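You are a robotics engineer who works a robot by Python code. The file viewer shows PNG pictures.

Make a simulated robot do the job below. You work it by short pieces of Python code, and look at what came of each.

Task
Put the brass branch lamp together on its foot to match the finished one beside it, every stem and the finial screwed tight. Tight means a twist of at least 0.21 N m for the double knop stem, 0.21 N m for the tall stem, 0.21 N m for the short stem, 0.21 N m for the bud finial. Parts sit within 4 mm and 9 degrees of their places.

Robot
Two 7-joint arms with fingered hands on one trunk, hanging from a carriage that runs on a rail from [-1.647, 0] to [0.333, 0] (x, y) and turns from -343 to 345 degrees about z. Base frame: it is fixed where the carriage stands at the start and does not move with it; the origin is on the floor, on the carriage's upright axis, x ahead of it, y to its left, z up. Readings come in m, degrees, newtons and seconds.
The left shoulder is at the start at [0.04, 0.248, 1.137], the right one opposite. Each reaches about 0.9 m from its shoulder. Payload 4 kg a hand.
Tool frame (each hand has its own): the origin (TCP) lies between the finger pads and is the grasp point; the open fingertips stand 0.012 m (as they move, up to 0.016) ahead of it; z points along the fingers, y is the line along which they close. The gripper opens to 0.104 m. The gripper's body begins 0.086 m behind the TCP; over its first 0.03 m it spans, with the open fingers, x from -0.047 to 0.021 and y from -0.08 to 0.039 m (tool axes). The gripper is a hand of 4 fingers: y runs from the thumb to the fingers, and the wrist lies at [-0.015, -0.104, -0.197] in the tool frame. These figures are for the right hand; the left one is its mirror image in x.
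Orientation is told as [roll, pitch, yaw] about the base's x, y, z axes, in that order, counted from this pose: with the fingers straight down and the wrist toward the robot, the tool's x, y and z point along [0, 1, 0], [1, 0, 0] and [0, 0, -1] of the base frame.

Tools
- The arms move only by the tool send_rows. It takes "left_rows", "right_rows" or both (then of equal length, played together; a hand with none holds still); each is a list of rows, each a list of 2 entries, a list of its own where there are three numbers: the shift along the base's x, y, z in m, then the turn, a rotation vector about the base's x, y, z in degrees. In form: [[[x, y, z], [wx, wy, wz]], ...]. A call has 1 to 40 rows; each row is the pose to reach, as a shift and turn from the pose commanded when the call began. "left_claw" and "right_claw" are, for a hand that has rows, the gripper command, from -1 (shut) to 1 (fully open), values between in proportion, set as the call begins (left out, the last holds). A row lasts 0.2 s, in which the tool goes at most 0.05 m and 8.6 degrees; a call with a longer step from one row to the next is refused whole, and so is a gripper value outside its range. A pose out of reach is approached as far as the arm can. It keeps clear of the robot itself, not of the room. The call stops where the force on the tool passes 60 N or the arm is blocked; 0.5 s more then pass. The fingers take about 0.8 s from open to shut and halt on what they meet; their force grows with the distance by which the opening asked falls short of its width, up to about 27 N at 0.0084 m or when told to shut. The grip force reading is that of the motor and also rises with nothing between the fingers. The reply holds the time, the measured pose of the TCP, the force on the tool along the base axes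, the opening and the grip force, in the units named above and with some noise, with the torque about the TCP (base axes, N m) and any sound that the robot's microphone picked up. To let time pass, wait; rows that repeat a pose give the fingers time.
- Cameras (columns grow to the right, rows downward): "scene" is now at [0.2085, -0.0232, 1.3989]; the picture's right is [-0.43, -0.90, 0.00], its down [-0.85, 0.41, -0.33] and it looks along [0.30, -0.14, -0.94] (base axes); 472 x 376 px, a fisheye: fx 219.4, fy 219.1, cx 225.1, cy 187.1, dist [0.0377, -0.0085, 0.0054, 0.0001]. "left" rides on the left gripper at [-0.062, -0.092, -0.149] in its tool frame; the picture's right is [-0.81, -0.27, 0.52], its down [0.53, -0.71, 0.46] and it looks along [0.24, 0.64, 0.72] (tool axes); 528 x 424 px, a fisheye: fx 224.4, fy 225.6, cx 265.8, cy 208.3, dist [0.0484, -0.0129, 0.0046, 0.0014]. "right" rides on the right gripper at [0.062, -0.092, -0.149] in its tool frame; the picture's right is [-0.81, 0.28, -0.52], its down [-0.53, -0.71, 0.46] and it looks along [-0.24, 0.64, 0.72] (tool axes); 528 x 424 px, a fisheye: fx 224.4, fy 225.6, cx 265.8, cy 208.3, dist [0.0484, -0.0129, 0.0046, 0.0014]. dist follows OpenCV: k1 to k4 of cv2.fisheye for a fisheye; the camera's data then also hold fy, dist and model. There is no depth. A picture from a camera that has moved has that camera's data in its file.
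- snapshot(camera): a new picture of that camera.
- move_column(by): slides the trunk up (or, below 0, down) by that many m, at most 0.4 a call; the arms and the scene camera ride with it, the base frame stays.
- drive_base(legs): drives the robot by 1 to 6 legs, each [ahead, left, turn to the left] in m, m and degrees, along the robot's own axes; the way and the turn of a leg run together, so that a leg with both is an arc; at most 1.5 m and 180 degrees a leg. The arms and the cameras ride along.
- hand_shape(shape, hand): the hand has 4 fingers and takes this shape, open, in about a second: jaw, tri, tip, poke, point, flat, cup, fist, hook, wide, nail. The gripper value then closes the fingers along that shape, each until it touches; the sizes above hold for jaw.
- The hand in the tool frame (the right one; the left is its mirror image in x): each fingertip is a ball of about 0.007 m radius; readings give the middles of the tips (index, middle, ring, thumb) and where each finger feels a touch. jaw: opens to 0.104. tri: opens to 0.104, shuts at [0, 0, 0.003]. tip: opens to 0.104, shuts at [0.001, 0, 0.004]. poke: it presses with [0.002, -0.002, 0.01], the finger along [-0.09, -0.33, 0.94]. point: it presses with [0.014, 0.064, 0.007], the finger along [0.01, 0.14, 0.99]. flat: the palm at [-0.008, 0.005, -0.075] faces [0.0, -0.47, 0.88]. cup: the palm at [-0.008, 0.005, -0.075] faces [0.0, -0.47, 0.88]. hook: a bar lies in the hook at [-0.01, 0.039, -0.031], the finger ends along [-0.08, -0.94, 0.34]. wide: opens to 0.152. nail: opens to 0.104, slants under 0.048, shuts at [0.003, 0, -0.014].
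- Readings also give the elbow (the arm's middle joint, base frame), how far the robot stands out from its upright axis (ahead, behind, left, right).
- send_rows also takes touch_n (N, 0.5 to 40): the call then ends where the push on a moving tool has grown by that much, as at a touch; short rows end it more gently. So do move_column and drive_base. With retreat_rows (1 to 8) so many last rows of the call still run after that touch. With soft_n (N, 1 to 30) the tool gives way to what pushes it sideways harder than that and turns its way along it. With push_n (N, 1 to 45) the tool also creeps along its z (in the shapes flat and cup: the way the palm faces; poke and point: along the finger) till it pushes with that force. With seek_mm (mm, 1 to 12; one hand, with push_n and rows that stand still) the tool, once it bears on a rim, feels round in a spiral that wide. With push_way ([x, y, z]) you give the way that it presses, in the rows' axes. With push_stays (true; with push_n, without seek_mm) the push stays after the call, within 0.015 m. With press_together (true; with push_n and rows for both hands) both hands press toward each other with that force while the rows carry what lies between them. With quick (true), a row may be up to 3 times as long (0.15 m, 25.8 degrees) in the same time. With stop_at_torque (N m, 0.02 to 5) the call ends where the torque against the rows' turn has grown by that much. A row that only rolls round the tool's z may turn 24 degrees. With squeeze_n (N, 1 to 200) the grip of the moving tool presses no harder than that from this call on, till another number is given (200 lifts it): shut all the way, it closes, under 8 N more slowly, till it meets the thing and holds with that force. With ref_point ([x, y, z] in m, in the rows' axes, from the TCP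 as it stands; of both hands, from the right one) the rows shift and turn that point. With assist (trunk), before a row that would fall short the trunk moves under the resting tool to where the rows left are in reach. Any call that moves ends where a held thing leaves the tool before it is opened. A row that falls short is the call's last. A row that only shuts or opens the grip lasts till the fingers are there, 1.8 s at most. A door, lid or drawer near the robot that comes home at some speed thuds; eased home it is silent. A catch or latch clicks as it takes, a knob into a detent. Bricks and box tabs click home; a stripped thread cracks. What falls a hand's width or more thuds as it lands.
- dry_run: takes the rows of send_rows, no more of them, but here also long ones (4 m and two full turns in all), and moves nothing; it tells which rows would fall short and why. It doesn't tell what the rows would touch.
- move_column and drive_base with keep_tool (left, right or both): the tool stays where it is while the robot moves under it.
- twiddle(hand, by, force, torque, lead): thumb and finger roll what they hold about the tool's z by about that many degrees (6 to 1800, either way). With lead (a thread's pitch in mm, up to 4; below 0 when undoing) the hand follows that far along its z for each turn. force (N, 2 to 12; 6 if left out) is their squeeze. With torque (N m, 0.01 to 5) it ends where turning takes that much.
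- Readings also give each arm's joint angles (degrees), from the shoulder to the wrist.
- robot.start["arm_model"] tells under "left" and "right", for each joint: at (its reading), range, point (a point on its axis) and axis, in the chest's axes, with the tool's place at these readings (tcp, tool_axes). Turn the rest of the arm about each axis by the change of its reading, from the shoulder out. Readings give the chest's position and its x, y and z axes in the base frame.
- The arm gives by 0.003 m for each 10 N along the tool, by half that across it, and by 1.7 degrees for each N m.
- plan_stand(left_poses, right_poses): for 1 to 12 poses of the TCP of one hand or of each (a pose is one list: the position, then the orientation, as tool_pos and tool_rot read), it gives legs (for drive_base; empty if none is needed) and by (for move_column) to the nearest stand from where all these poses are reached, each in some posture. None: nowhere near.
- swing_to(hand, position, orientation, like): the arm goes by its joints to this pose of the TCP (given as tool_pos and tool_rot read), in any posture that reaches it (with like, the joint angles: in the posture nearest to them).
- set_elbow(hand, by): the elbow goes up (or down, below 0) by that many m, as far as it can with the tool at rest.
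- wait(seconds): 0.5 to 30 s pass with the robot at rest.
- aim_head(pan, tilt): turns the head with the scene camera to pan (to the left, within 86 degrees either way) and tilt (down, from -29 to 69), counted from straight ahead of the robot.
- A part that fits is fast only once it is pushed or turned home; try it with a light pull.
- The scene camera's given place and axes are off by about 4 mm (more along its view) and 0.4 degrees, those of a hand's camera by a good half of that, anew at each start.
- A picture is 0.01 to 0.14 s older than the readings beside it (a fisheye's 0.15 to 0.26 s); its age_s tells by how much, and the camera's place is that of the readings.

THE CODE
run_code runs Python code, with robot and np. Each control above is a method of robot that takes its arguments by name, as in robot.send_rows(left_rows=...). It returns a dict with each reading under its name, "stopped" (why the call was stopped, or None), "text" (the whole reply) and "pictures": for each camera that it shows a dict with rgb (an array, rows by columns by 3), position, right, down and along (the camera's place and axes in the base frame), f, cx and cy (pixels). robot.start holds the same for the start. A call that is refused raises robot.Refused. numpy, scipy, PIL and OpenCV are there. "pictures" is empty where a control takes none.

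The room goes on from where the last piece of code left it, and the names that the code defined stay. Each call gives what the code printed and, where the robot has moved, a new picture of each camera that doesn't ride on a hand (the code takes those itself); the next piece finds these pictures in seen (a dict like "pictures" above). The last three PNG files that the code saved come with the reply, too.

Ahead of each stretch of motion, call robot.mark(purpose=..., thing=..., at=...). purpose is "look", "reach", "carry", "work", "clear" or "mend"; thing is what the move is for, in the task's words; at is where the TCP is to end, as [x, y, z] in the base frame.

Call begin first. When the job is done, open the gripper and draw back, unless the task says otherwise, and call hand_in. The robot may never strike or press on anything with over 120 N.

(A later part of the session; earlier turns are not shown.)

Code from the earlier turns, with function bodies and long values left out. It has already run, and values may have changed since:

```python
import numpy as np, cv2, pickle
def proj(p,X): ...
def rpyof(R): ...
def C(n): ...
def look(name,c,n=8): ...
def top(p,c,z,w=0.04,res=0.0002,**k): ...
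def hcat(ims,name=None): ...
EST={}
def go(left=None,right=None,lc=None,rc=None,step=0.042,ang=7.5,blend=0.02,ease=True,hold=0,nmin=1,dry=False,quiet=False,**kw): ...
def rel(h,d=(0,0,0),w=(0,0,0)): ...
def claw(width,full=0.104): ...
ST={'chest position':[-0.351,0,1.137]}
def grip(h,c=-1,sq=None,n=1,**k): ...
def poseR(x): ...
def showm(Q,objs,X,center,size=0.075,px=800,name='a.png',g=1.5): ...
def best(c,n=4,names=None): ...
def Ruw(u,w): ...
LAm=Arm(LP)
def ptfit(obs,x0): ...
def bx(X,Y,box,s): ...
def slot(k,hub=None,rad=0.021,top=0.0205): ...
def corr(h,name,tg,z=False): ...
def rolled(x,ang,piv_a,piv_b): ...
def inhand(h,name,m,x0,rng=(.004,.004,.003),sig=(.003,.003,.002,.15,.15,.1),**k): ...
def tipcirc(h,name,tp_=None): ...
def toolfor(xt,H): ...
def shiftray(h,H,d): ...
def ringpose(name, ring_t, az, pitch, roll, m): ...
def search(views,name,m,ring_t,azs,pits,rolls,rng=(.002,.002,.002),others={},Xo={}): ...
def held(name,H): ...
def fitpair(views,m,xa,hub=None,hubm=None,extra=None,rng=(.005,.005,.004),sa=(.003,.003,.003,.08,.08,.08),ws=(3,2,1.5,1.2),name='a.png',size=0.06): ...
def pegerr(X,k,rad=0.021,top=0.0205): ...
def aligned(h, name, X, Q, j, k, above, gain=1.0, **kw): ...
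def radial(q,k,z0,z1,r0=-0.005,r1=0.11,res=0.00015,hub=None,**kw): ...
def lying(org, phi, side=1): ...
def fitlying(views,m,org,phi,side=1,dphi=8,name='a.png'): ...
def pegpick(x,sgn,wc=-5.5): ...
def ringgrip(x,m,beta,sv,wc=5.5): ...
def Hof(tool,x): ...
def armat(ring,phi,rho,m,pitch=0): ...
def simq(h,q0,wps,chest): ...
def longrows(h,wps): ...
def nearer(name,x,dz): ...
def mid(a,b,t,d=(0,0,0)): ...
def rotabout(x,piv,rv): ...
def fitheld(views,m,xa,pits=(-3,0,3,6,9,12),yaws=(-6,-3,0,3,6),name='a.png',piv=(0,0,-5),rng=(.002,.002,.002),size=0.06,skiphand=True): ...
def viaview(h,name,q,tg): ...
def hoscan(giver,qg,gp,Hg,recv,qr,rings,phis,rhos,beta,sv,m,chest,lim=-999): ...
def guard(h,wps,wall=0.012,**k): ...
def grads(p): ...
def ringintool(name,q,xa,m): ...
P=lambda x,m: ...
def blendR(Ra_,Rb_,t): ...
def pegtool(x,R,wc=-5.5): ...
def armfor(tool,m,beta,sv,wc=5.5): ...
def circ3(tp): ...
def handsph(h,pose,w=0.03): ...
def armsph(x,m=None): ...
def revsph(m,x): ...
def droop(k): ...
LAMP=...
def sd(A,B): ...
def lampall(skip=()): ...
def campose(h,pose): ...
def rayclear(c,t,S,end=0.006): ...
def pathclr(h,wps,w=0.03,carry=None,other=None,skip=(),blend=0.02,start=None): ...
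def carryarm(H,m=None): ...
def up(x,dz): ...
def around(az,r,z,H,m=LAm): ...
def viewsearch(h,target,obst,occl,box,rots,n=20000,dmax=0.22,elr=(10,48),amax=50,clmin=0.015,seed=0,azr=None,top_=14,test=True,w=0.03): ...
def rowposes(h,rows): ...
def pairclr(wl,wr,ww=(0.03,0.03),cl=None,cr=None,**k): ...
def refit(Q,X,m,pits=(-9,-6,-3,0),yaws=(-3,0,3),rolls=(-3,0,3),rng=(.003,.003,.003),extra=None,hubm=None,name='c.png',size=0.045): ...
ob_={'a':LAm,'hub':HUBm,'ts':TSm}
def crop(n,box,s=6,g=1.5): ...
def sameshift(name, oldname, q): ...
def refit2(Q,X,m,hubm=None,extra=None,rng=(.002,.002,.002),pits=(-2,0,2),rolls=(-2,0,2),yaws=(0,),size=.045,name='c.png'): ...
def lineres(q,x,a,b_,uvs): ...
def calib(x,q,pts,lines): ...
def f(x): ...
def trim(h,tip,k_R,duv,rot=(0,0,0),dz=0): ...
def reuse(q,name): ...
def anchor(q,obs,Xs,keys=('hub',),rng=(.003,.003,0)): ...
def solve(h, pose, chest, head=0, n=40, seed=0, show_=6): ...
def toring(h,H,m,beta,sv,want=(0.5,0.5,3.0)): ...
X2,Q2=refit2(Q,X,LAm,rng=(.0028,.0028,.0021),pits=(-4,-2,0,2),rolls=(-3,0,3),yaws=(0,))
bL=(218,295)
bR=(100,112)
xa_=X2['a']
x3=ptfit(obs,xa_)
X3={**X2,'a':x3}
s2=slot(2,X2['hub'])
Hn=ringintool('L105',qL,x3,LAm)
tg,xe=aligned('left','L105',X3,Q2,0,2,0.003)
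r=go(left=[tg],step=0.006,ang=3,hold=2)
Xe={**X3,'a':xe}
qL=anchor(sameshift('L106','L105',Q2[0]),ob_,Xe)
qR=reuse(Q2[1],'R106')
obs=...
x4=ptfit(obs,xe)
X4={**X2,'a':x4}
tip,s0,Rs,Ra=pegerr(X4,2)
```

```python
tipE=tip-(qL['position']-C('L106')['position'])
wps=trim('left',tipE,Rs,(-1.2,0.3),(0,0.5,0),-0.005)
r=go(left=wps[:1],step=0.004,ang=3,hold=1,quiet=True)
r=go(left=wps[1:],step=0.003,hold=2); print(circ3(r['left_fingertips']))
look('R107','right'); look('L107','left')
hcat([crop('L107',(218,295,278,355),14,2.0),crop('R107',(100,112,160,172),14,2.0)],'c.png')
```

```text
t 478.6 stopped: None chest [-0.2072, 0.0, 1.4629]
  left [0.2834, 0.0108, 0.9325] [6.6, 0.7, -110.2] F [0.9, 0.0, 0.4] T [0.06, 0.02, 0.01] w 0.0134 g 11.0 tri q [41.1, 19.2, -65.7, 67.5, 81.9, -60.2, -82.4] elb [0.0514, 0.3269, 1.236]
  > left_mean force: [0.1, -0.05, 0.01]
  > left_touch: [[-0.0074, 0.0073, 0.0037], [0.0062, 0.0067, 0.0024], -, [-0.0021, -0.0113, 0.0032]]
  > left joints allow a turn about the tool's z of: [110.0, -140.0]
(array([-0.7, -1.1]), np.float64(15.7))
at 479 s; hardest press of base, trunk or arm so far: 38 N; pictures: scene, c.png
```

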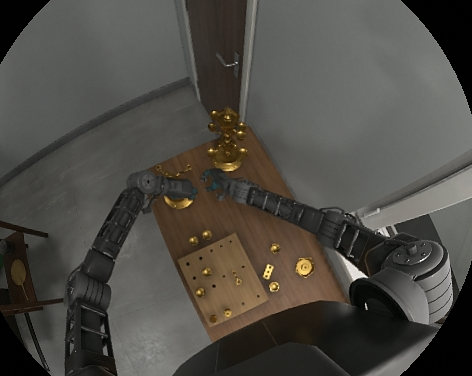

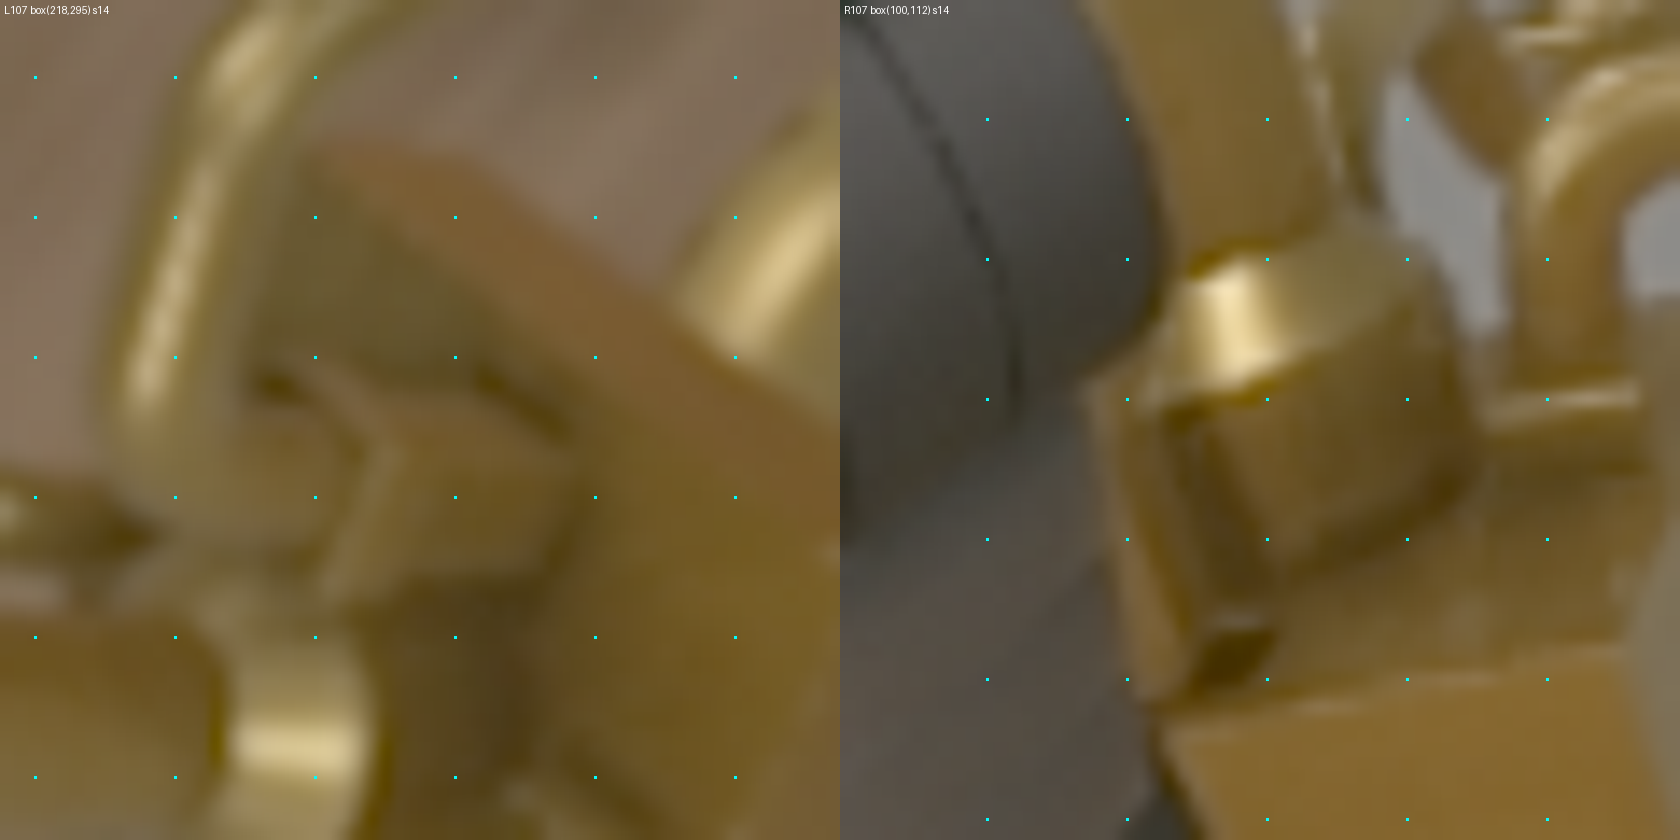

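```python
qL7=anchor(sameshift('L107','L106',qL),ob_,X4); qR7=reuse(Q2[1],'R107'); print(qL7['position']-C('L107')['position'])
obs=[(qR7,m_,bx(*uv,bR,14)) for m_,uv in [((3.85,3.85,-17.4),(327,697)),((-3.85,3.85,-17.4),(367,640))]]
obs+=[(qL7,m_,bx(*uv,bL,14)) for m_,uv in [((5.3,5.5,3.5),(272,372)),((5.3,-5.5,3.5),(388,455)),((-5.3,-5.5,3.5),(327,594)),((3.85,-3.85,-17.4),(575,465)),((3.85,3.85,-17.4),(495,400))]]
obs.append((qL7,(70.8,0,12),proj(Q2[0],poseR(xa_)@[0.0708,0,0.012]+xa_[:3])))
x5=ptfit(obs,x4); X5={**X2,'a':x5}; tip,s0,Rs,Ra=pegerr(X5,2)
showm([qL7,qR7],ob_,X5,x5[:3]+poseR(x5)@[0.015,0,-0.005],size=.045,px=900,name='b.png')
hcat([top(qL,s2[:2],s2[2],w=0.02,res=0.00005,grid=0.002,g=2.2),top(qL7,s2[:2],s2[2],w=0.02,res=0.00005,grid=0.002,g=2.2)],'c.png')
```

```text
[-0.0005  0.0016  0.0012]
[0.3508 0.0362 0.9234] [   1.2    0.  -161.5] [ 0.5 -1.   0.2 -1.2  0.8 -1.1  0.4 -0.3 -0.3  0.2  0.9 -0.3  1.1  0.  -0.5  0.9]
tip off (u,v,w) mm [ 0.3 -3.8  0.3] rot [-1.2  0.4  0.7]
at 479 s; hardest press of base, trunk or arm so far: 38 N; pictures: b.png, c.png
```

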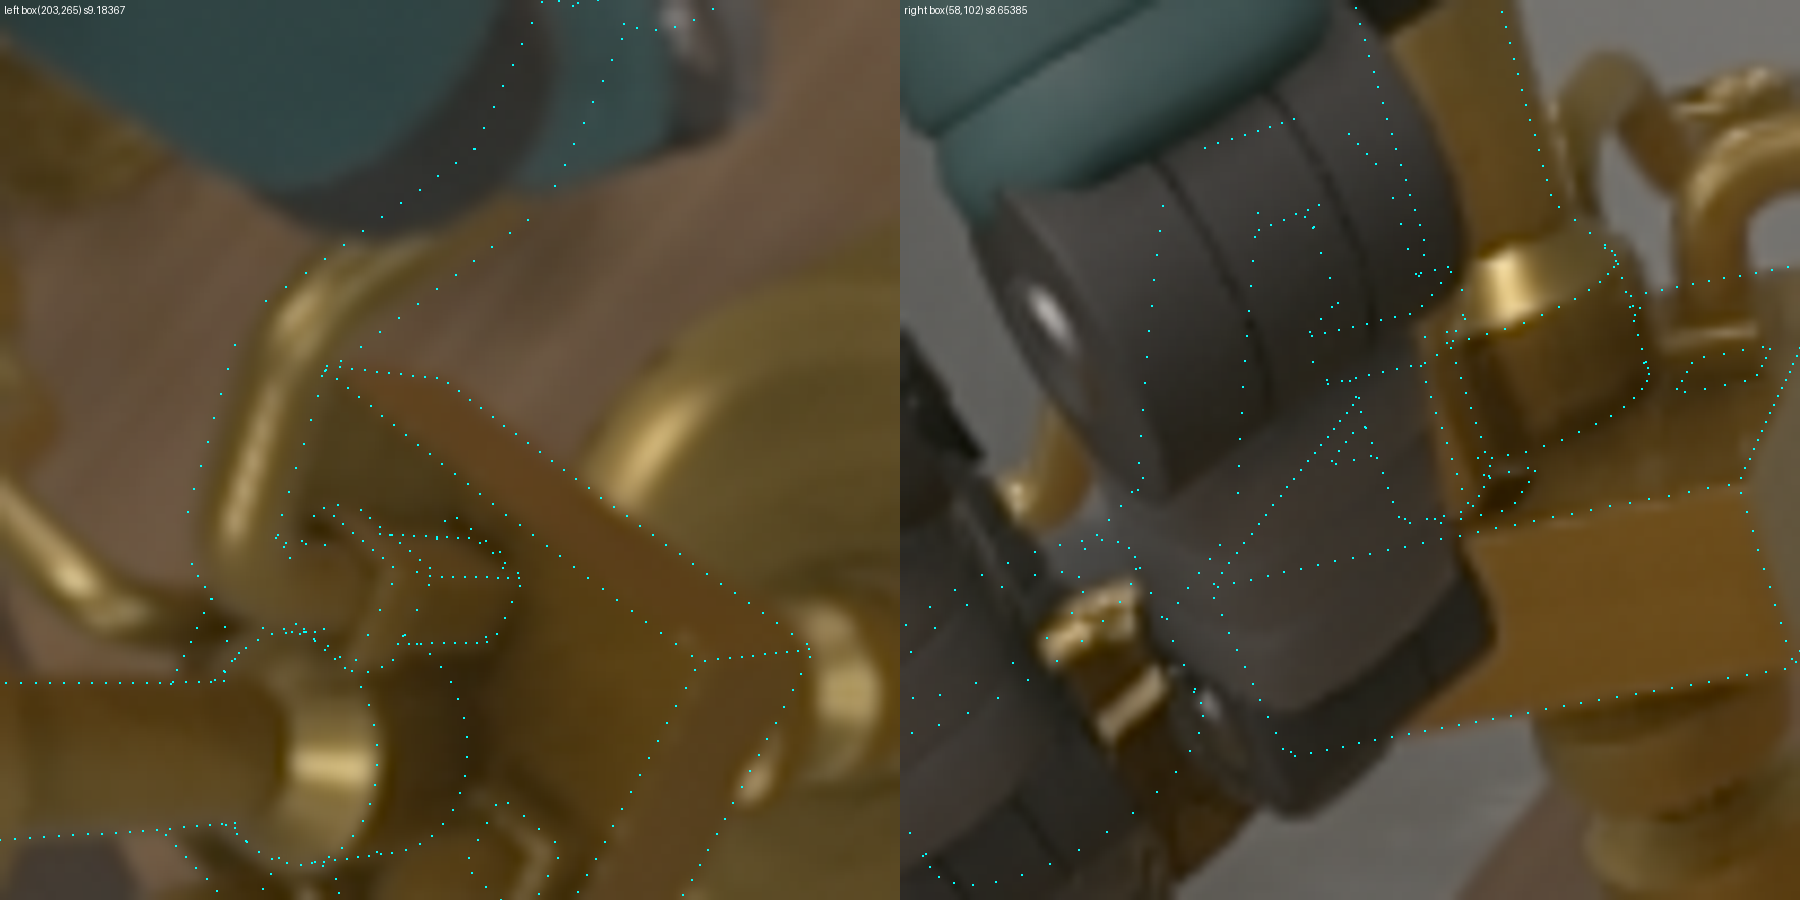

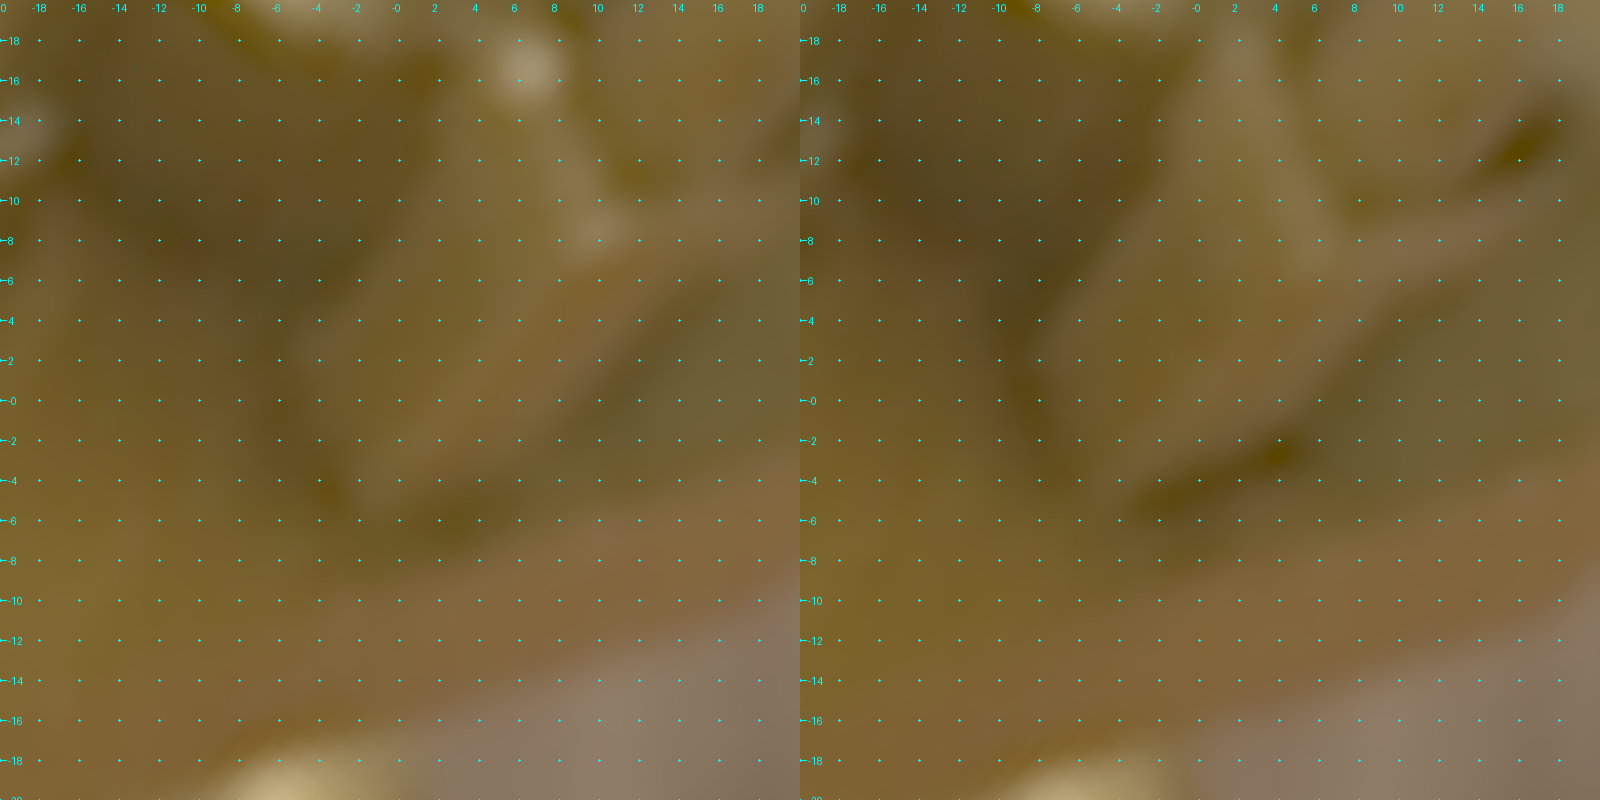

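```python
wps=trim('left',tip,Rs,(0.4,3.4),(0,0,0),0)
r=go(left=wps[:1],step=0.0012,ease=False,hold=2); print(circ3(r['left_fingertips']))
look('R108','right'); look('L108','left')
hcat([crop('L108',(218,295,278,355),14,2.0),crop('R108',(100,112,160,172),14,2.0)],'c.png')
qL8=anchor(sameshift('L108','L107',qL7),ob_,X5)
top(qL8,s2[:2],s2[2],w=0.02,res=0.00005,grid=0.002,g=2.2).save('b.png')
```

```text
t 481.2 stopped: None chest [-0.2078, 0.0001, 1.4619]
  left [0.2822, 0.0085, 0.9331] [6.6, 0.7, -110.1] F [1.7, 1.4, -0.7] T [0.04, 0.01, 0.02] w 0.0133 g 11.2 tri q [41.2, 18.8, -65.8, 67.2, 81.6, -60.1, -82.1] elb [0.0546, 0.3242, 1.2338]
  > left_mean force: [0.92, 0.87, -0.6]
  > left_touch: [[-0.0071, 0.0076, 0.0044], [0.0057, 0.0078, 0.0021], -, [-0.0012, -0.0119, 0.0025]]
  > left joints allow a turn about the tool's z of: [110.0, -140.0]
(array([ 0.3, -1.4]), np.float64(15.4))
at 482 s; hardest press of base, trunk or arm so far: 38 N; pictures: scene, c.png, b.png
```

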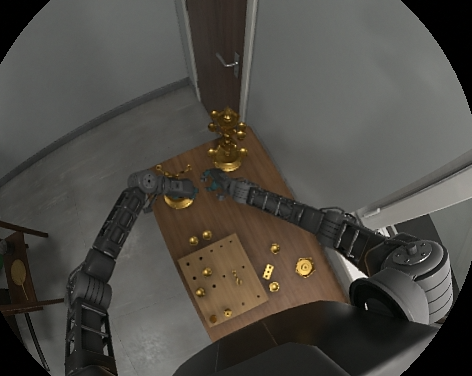

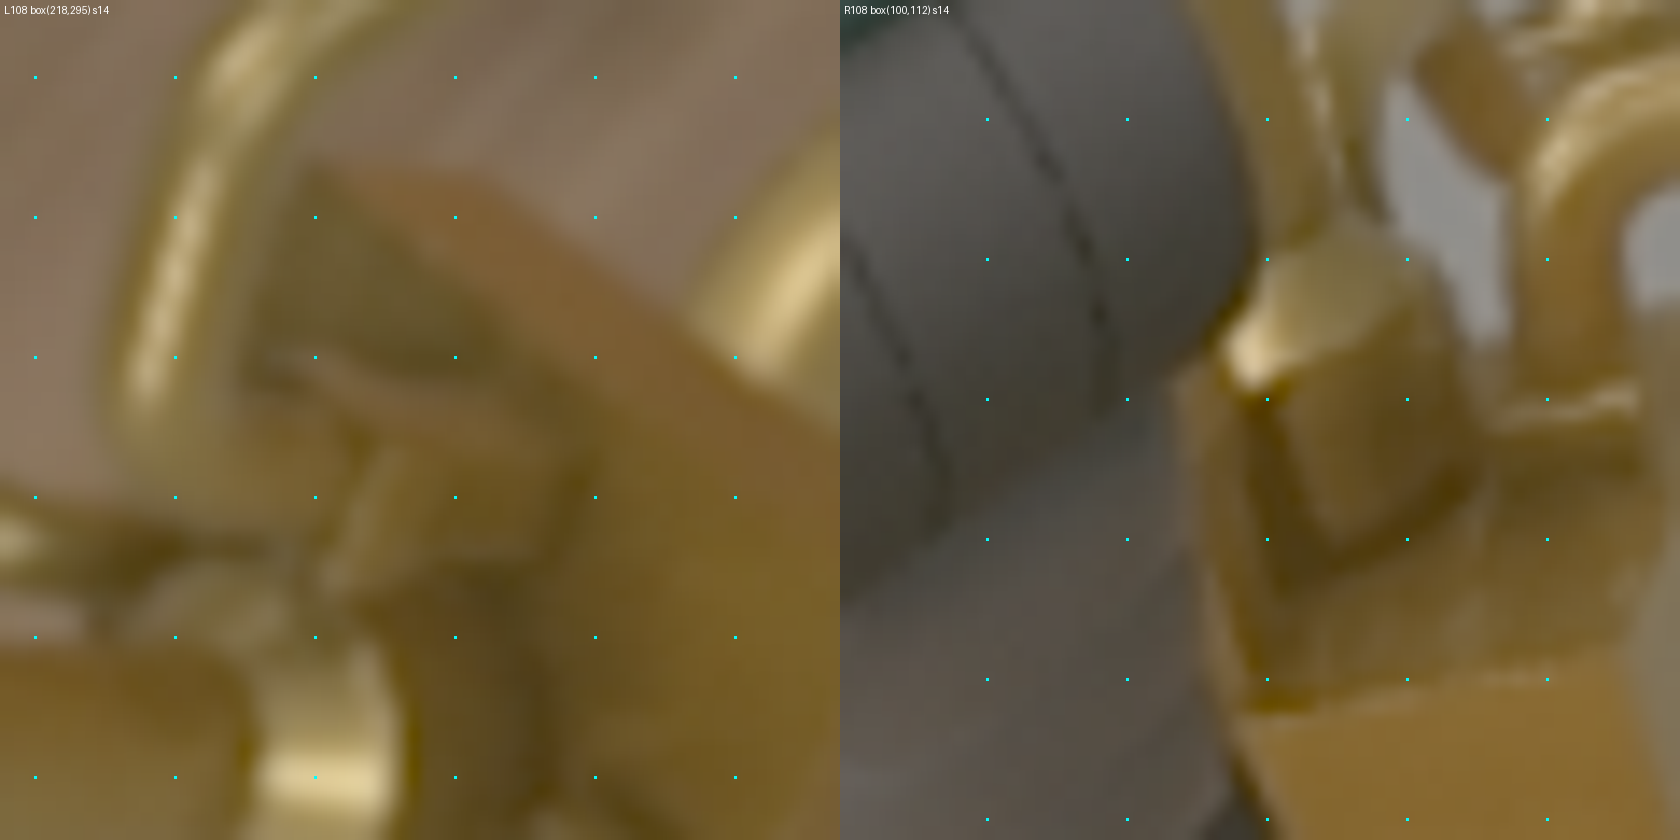

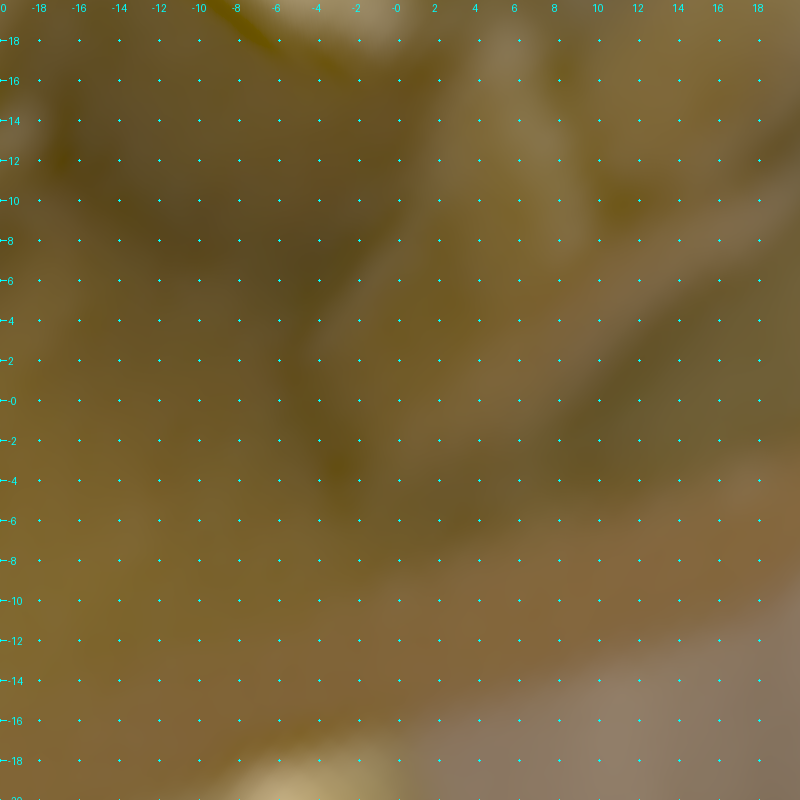

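```python
wps=trim('left',tip,Rs,(0.0,-0.9),(0,0,0),-0.0025)
r=go(left=wps[:1],step=0.0012,ease=False,hold=2,quiet=True)
r=go(left=wps[1:],step=0.0015,ease=False,hold=2); print(circ3(r['left_fingertips']))
look('R109','right'); look('L109','left')
hcat([crop('L109',(218,295,278,355),14,2.0),crop('R109',(100,112,160,172),14,2.0)],'c.png')
qL9=anchor(sameshift('L109','L108',qL8),ob_,X5)
top(qL9,s2[:2],s2[2],w=0.02,res=0.00005,grid=0.002,g=2.2).save('b.png')
```

```text
t 483.2 stopped: None chest [-0.2079, 0.0001, 1.4619]
  left [0.2816, 0.0086, 0.9316] [6.6, 0.7, -110.1] F [1.8, 1.4, -0.1] T [0.05, 0.01, 0.04] w 0.0135 g 11.2 tri q [41.1, 18.7, -65.8, 67.0, 81.7, -60.0, -82.4] elb [0.0521, 0.3249, 1.2323]
  > left_mean force: [1.34, 0.64, -0.93]
  > left_touch: [[-0.0079, 0.0071, 0.003], [0.0059, 0.0081, 0.0019], -, [-0.0015, -0.0117, 0.0031]]
  > left joints allow a turn about the tool's z of: [110.0, -130.0]
(array([ 0. , -1.3]), np.float64(15.5))
at 484 s; hardest press of base, trunk or arm so far: 38 N; pictures: scene, c.png, b.png
```

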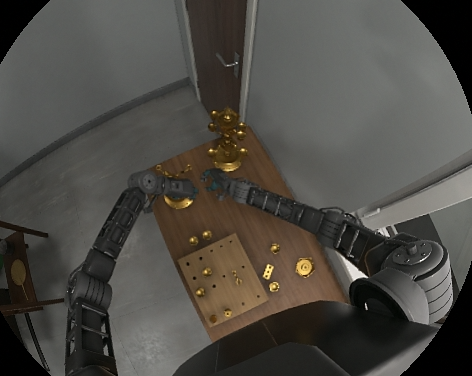

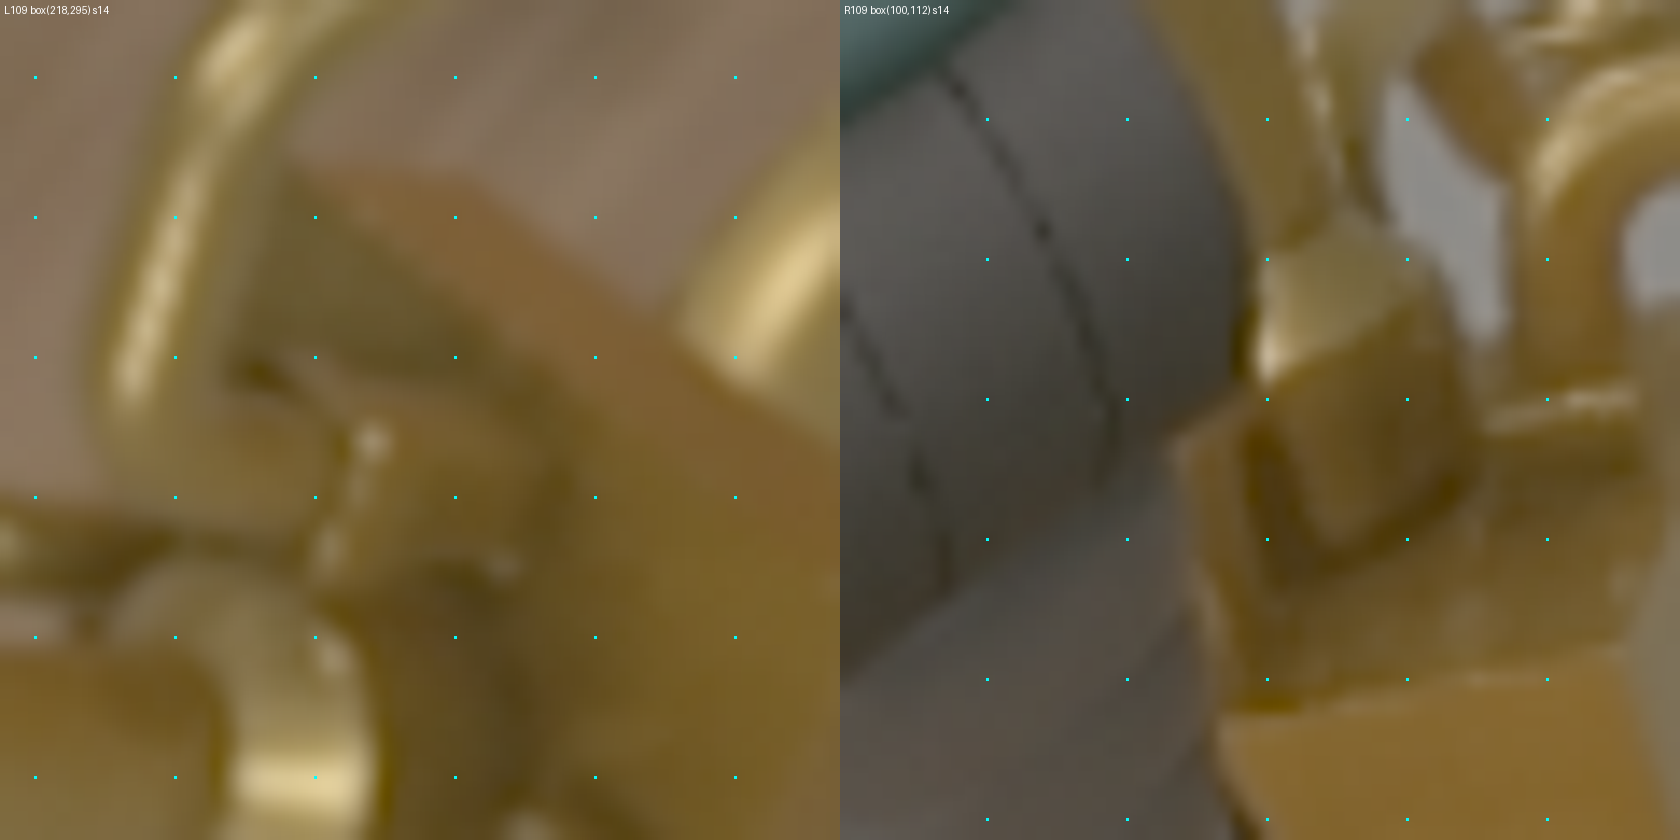

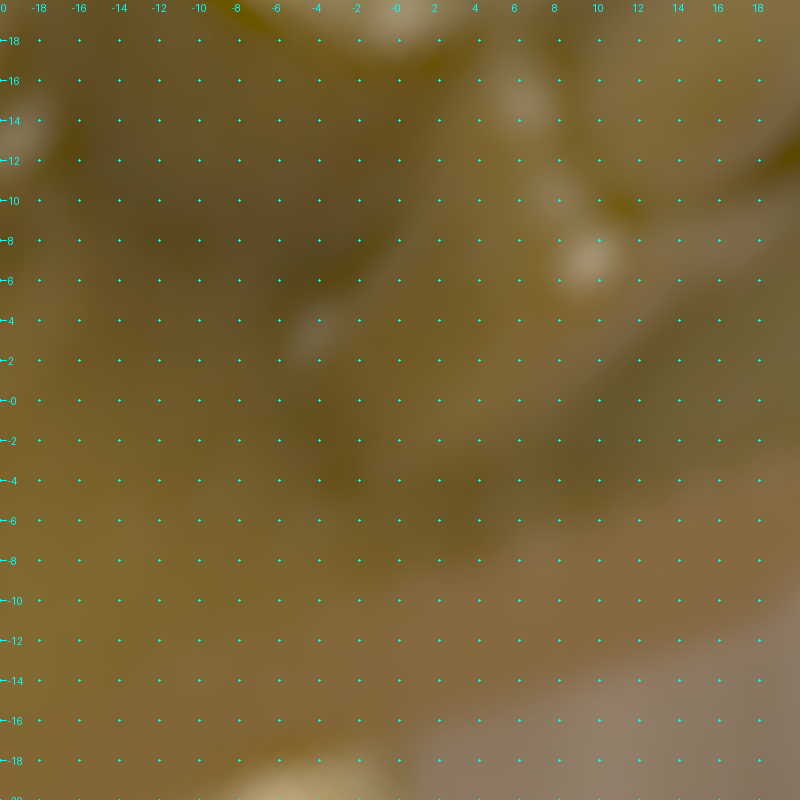

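```python
print(ST.get('right_mean force'),ST['right_force'])
wps=trim('left',tip,Rs,(-1.6,-0.5),(0,0,0),0)
r=go(left=wps[:1],step=0.0012,ease=False,hold=4); print(circ3(r['left_fingertips']))
look('R110','right'); look('L110','left')
hcat([crop('L110',(218,295,278,355),14,2.0),crop('R110',(100,112,160,172),14,2.0)],'c.png')
qL10=anchor(sameshift('L110','L109',qL9),ob_,X5)
top(qL10,s2[:2],s2[2],w=0.02,res=0.00005,grid=0.002,g=2.2).save('b.png')
```

```text
[0.29, -0.13, -0.31] [-0.2, 0.3, -0.4]
t 486.0 stopped: None chest [-0.208, -0.0, 1.4619]
  left [0.2826, 0.0097, 0.9303] [6.6, 0.7, -110.2] F [0.9, -0.1, -0.2] T [0.01, 0.0, -0.02] w 0.0135 g 11.6 tri q [41.1, 18.7, -65.7, 66.7, 81.8, -60.1, -82.7] elb [0.0521, 0.3249, 1.2323]
  > left_mean force: [0.41, 0.28, -0.61]
  > left_touch: [[-0.0066, 0.0067, 0.0042], [0.0057, 0.0086, 0.0022], -, [-0.0013, -0.012, 0.0026]]
  > left joints allow a turn about the tool's z of: [110.0, -130.0]
(array([ 0. , -1.3]), np.float64(15.5))
at 487 s; hardest press of base, trunk or arm so far: 38 N; pictures: scene, c.png, b.png
```

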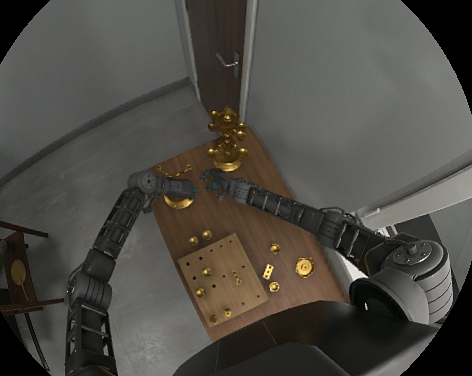

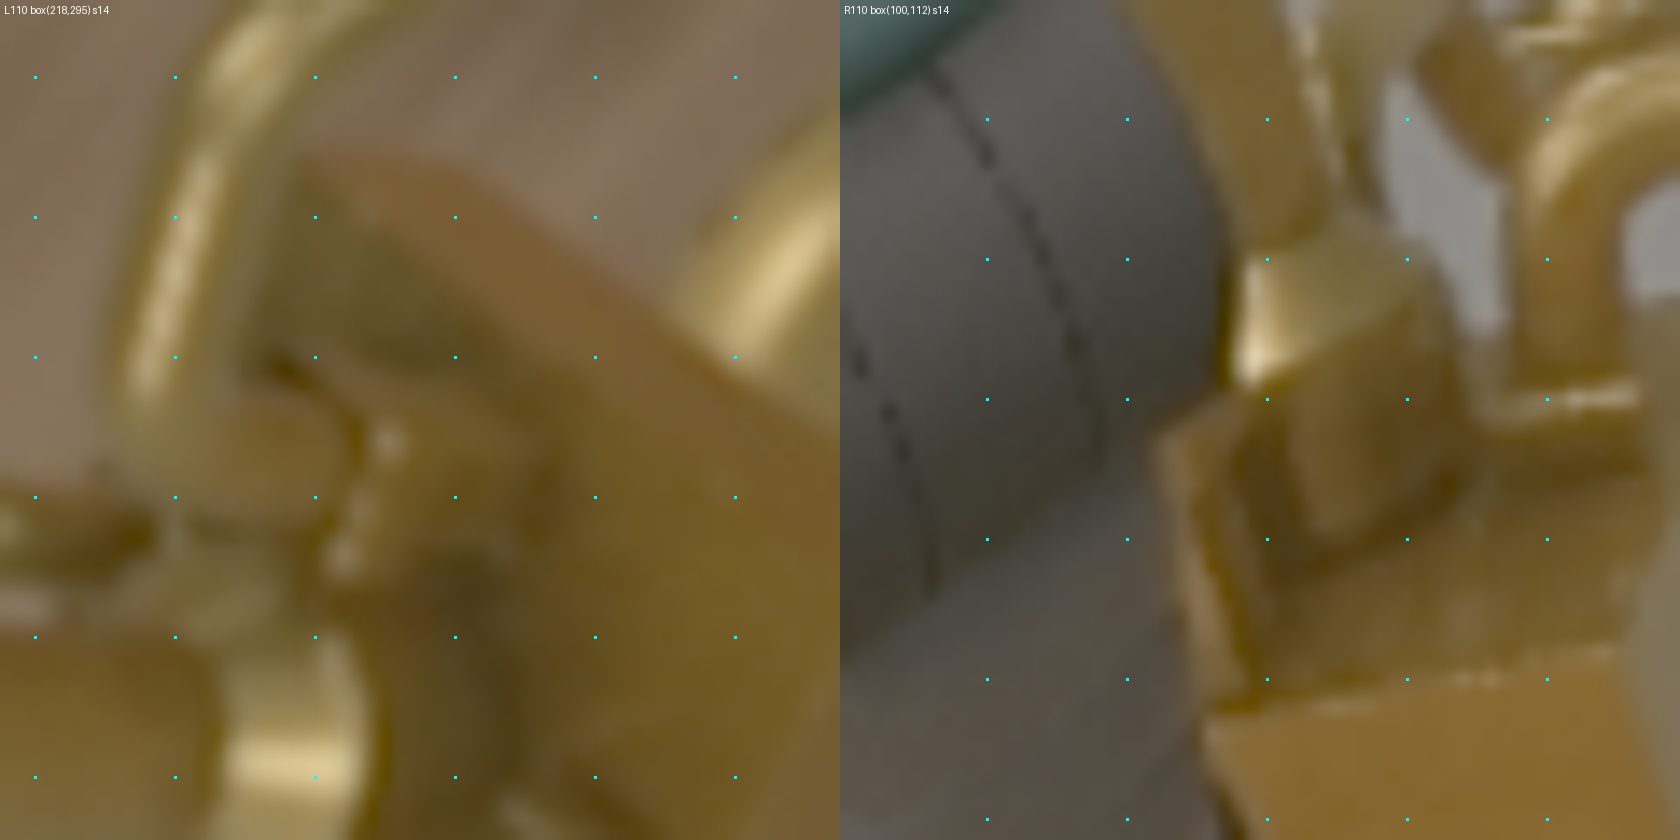

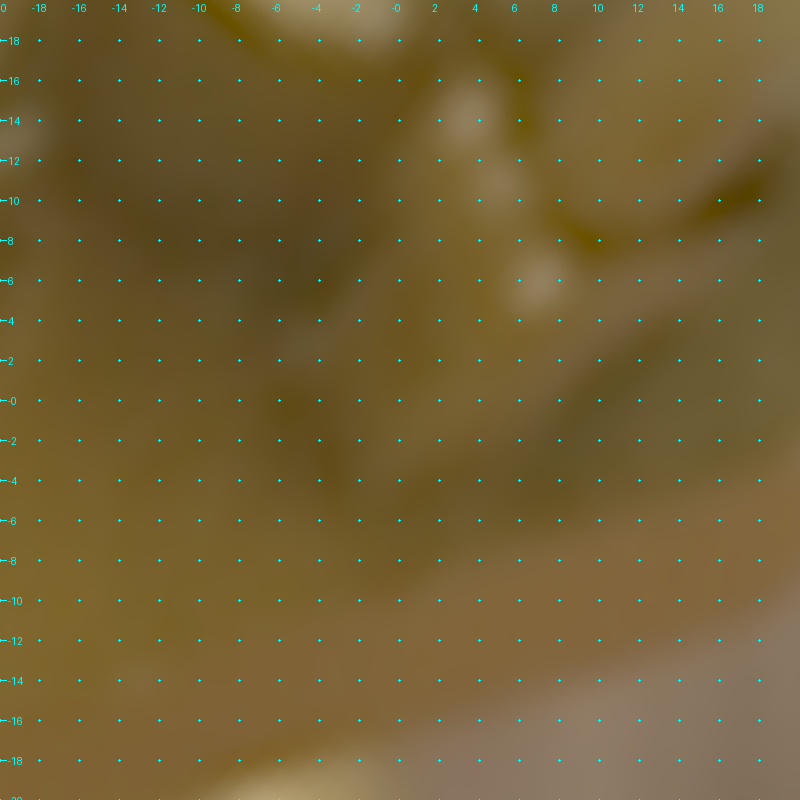

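```python
wps=trim('left',tip,Rs,(-0.6,-0.3),(0,0,0),-0.007)
r=go(left=wps,step=0.003,hold=2,blend=0.001); print(circ3(r['left_fingertips']))
look('R111','right'); look('L111','left')
hcat([crop('L111',(218,295,278,355),14,2.0),crop('R111',(100,112,160,172),14,2.0)],'c.png')
X6={**X5,'a':np.r_[s2[:3]+[0,0,0.018-0.010],0,0,s2[5]]}
qL11=anchor(sameshift('L111','L110',qL10),ob_,X6)
X6,Q6=refit2([qL11],X6,LAm,rng=(0,0,.005),pits=(-2,0,2,4),rolls=(0,),name='b.png'); pegerr(X6,2)
```

```text
t 488.1 stopped: None chest [-0.208, -0.0001, 1.4619]
  left [0.2838, 0.0089, 0.9244] [6.5, 0.6, -110.2] F [0.2, -0.5, -1.0] T [-0.02, 0.05, 0.01] w 0.0139 g 11.6 tri q [40.9, 18.1, -65.6, 65.1, 82.0, -59.8, -84.0] elb [0.0503, 0.319, 1.2327]
  > left_mean force: [-0.12, -0.08, -0.7]
  > left_touch: [[-0.0085, 0.0073, 0.0032], [0.0045, 0.0083, 0.002], -, [-0.0023, -0.0124, 0.0038]]
  > left joints allow a turn about the tool's z of: [100.0, -130.0]
(array([-1. , -1.8]), np.float64(15.3))
[(397, 0, -2, 0), (393, 0, 0, 0), (390, 0, 2, 0), (372, 0, 4, 0)]
  a [0.3522 0.0329 0.9108] tilt [  -1.2    1.3 -163.3] sd [0.5 0.5 0.6] [0.8 0.8 0.7]
  hub [0.3721 0.0394 0.8844] tilt [ 0.3  0.4 17.9] sd [0.4 0.4 0.4] [0.2 0.2 0.3]
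  ts [0.3728 0.0396 0.9047] tilt [0. 0. 0.] sd [1. 1. 1.] [0. 0. 0.]
  pts [(0, 'a', 103, 0.26), (0, 'hub', 193, 0.18)]
tip off (u,v,w) mm [  0.5   0.3 -12.1] rot [ 0.8 -1.6 -1.2]
at 489 s; hardest press of base, trunk or arm so far: 38 N; pictures: scene, c.png, b.png
```

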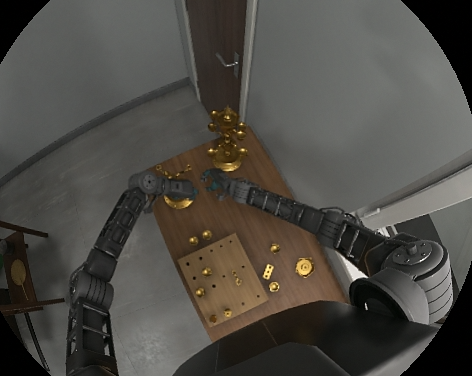

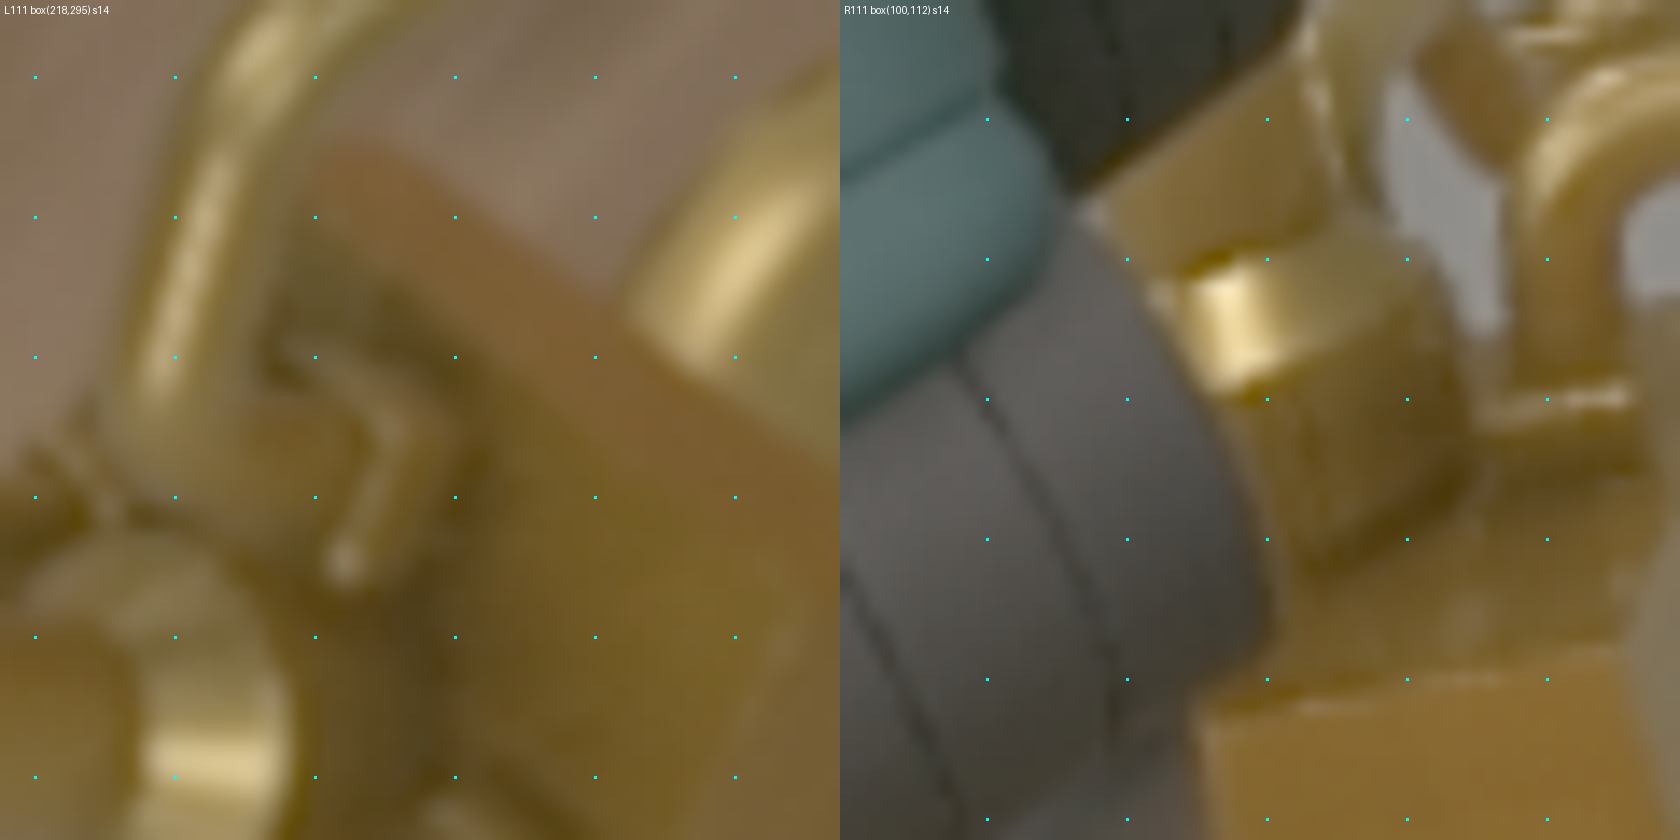

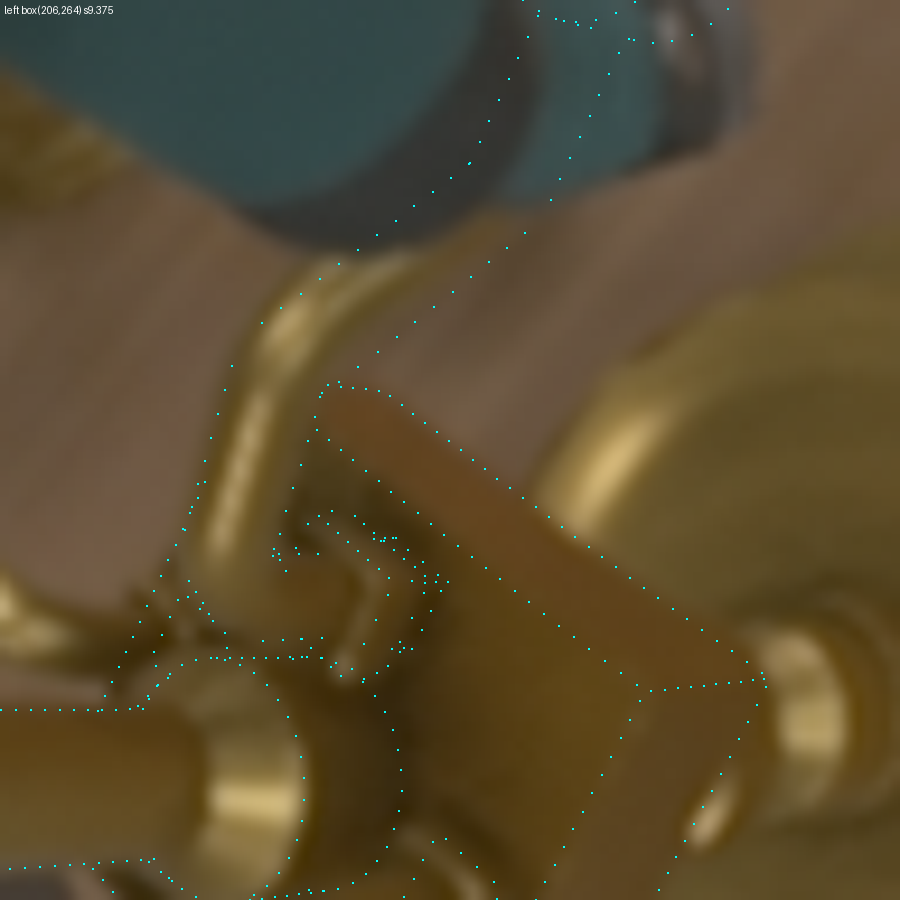

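```python
r=go(left=[rel('left',(0,0,-0.0075))],step=0.004,hold=1)
robot.mark(purpose="clear",thing="last long arm in the rear hole",at=[0.26,0.03,0.96])
r=grip('left',claw(0.034))
look('R112','right'); look('L112','left')
X7={**X6,'a':rotabout(up(X6['a'],-0.004),(0,0,0),[0,4,0])}
qL12=anchor(sameshift('L112','L111',Q6[0]),ob_,X7)
X7,Q7=refit2([qL12],X7,LAm,rng=(0,0,.003),pits=(-2,0,2),rolls=(0,),name='b.png',size=0.07); pegerr(X7,2)
LAMP['a2']=armsph(droop(2))
for c in ([0.14,0.065,0.78],[0.14,0.0,0.78],[-0.006,0.07,0.80],[-0.072,0.13,0.80]): print(c,best(c,8))
```

```text
t 494.1 stopped: None chest [-0.2083, -0.0002, 1.4619]
  left [0.2838, 0.0111, 0.9157] [6.5, 0.6, -110.2] F [-2.2, -0.2, 0.8] T [-0.01, 0.0, -0.02] w 0.0138 g 12.1 tri q [40.5, 17.3, -65.4, 63.4, 82.2, -59.4, -85.3] elb [0.0501, 0.3172, 1.2252]
  > left_touch: [[-0.0075, 0.008, 0.0046], [0.0046, 0.0078, 0.0037], -, [-0.0022, -0.0109, 0.0034]]
  > left joints allow a turn about the tool's z of: [70.0, -130.0]
t 495.4 stopped: None chest [-0.208, -0.0001, 1.4619]
  left [0.2845, 0.0097, 0.9157] [6.6, 0.7, -110.2] F [0.7, -0.9, 0.2] T [0.02, -0.03, 0.02] w 0.0339 g 0.0 tri q [40.6, 17.3, -65.4, 63.3, 82.2, -59.4, -85.4] elb [0.0501, 0.3172, 1.2252]
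  > left_mean force: [-0.91, -0.27, 0.3]
  > left joints allow a turn about the tool's z of: [70.0, -130.0]
  tips [[-0.0091, 0.0244, 0.004], [0.0092, 0.0234, 0.0041], [0.0261, -0.0074, -0.0561], [-0.0005, -0.0252, 0.0024]]
[(447, 0, 2, 0), (425, 0, 0, 0), (418, 0, -2, 0)]
  a [0.3517 0.0331 0.907 ] tilt [   0.8   -4.5 -163.7] sd [0.5 0.5 0.6] [0.9 0.8 0.6]
  hub [0.3723 0.0394 0.8842] tilt [ 0.4  0.4 18.2] sd [0.4 0.4 0.4] [0.2 0.2 0.3]
  ts [0.3728 0.0396 0.9047] tilt [0. 0. 0.] sd [1. 1. 1.] [0. 0. 0.]
  pts [(0, 'a', 104, 0.27), (0, 'hub', 186, 0.2)]
tip off (u,v,w) mm [ -0.9  -0.3 -15.7] rot [ 0.5  4.5 -1.9]
[0.14, 0.065, 0.78] [(np.float64(0.144), 'L63', 53, 352, 407, -95, 71), (np.float64(0.164), 'L62', 52, 364, 394, -95, 75), (np.float64(0.176), 'L48', 28, 373, 182, 108, 57), (np.float64(0.177), 'L64', 50, 363, 385, -100, 76), (np.float64(0.184), 'L47', 27, 371, 190, 110, 58), (np.float64(0.191), 'R48', 55, 41, 234, 177, 61), (np.float64(0.193), 'R44', 47, 104, 308, -177, 74), (np.float64(0.193), 'R45', 47, 104, 308, -177, 74)]
[0.14, 0.0, 0.78] [(np.float64(0.137), 'L63', 43, 410, 302, 103, 82), (np.float64(0.16), 'L62', 43, 412, 302, 100, 82), (np.float64(0.174), 'L64', 42, 408, 301, 108, 82), (np.float64(0.203), 'R44', 31, 145, 241, 129, 66), (np.float64(0.203), 'R45', 31, 145, 241, 129, 66), (np.float64(0.204), 'R48', 42, 101, 178, 143, 55), (np.float64(0.209), 'R47', 40, 105, 184, 141, 57), (np.float64(0.217), 'L48', 37, 386, 122, 101, 43)]
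[-0.006, 0.07, 0.8] [(np.float64(0.157), 'R48', 43, 210, 370, 0, 70), (np.float64(0.165), 'R47', 42, 212, 368, 2, 70), (np.float64(0.191), 'R44', 46, 284, 391, -4, 60), (np.float64(0.191), 'R45', 46, 284, 391, -4, 60), (np.float64(0.196), 'R49', 42, 194, 363, 0, 74), (np.float64(0.221), 'R96', 57, 55, 103, -108, 35), (np.float64(0.221), 'R97', 57, 56, 103, -108, 35), (np.float64(0.221), 'R98', 57, 56, 103, -108, 35)]
[-0.072, 0.13, 0.8] [(np.float64(0.195), 'L100', 59, 466, 343, 114, 68), (np.float64(0.234), 'L92', 52, 436, 335, 79, 65), (np.float64(0.234), 'L94', 52, 436, 335, 79, 65), (np.float64(0.234), 'L99', 52, 436, 335, 79, 65), (np.float64(0.285), 'L44', 52, 473, 173, 22, 32), (np.float64(0.285), 'L45', 52, 473, 173, 22, 32), (np.float64(0.286), 'L46', 52, 472, 167, 23, 31), (np.float64(0.301), 'L8', 27, 373, 214, 108, 63)]
at 495 s; hardest press of base, trunk or arm so far: 38 N; pictures: scene, b.png
```

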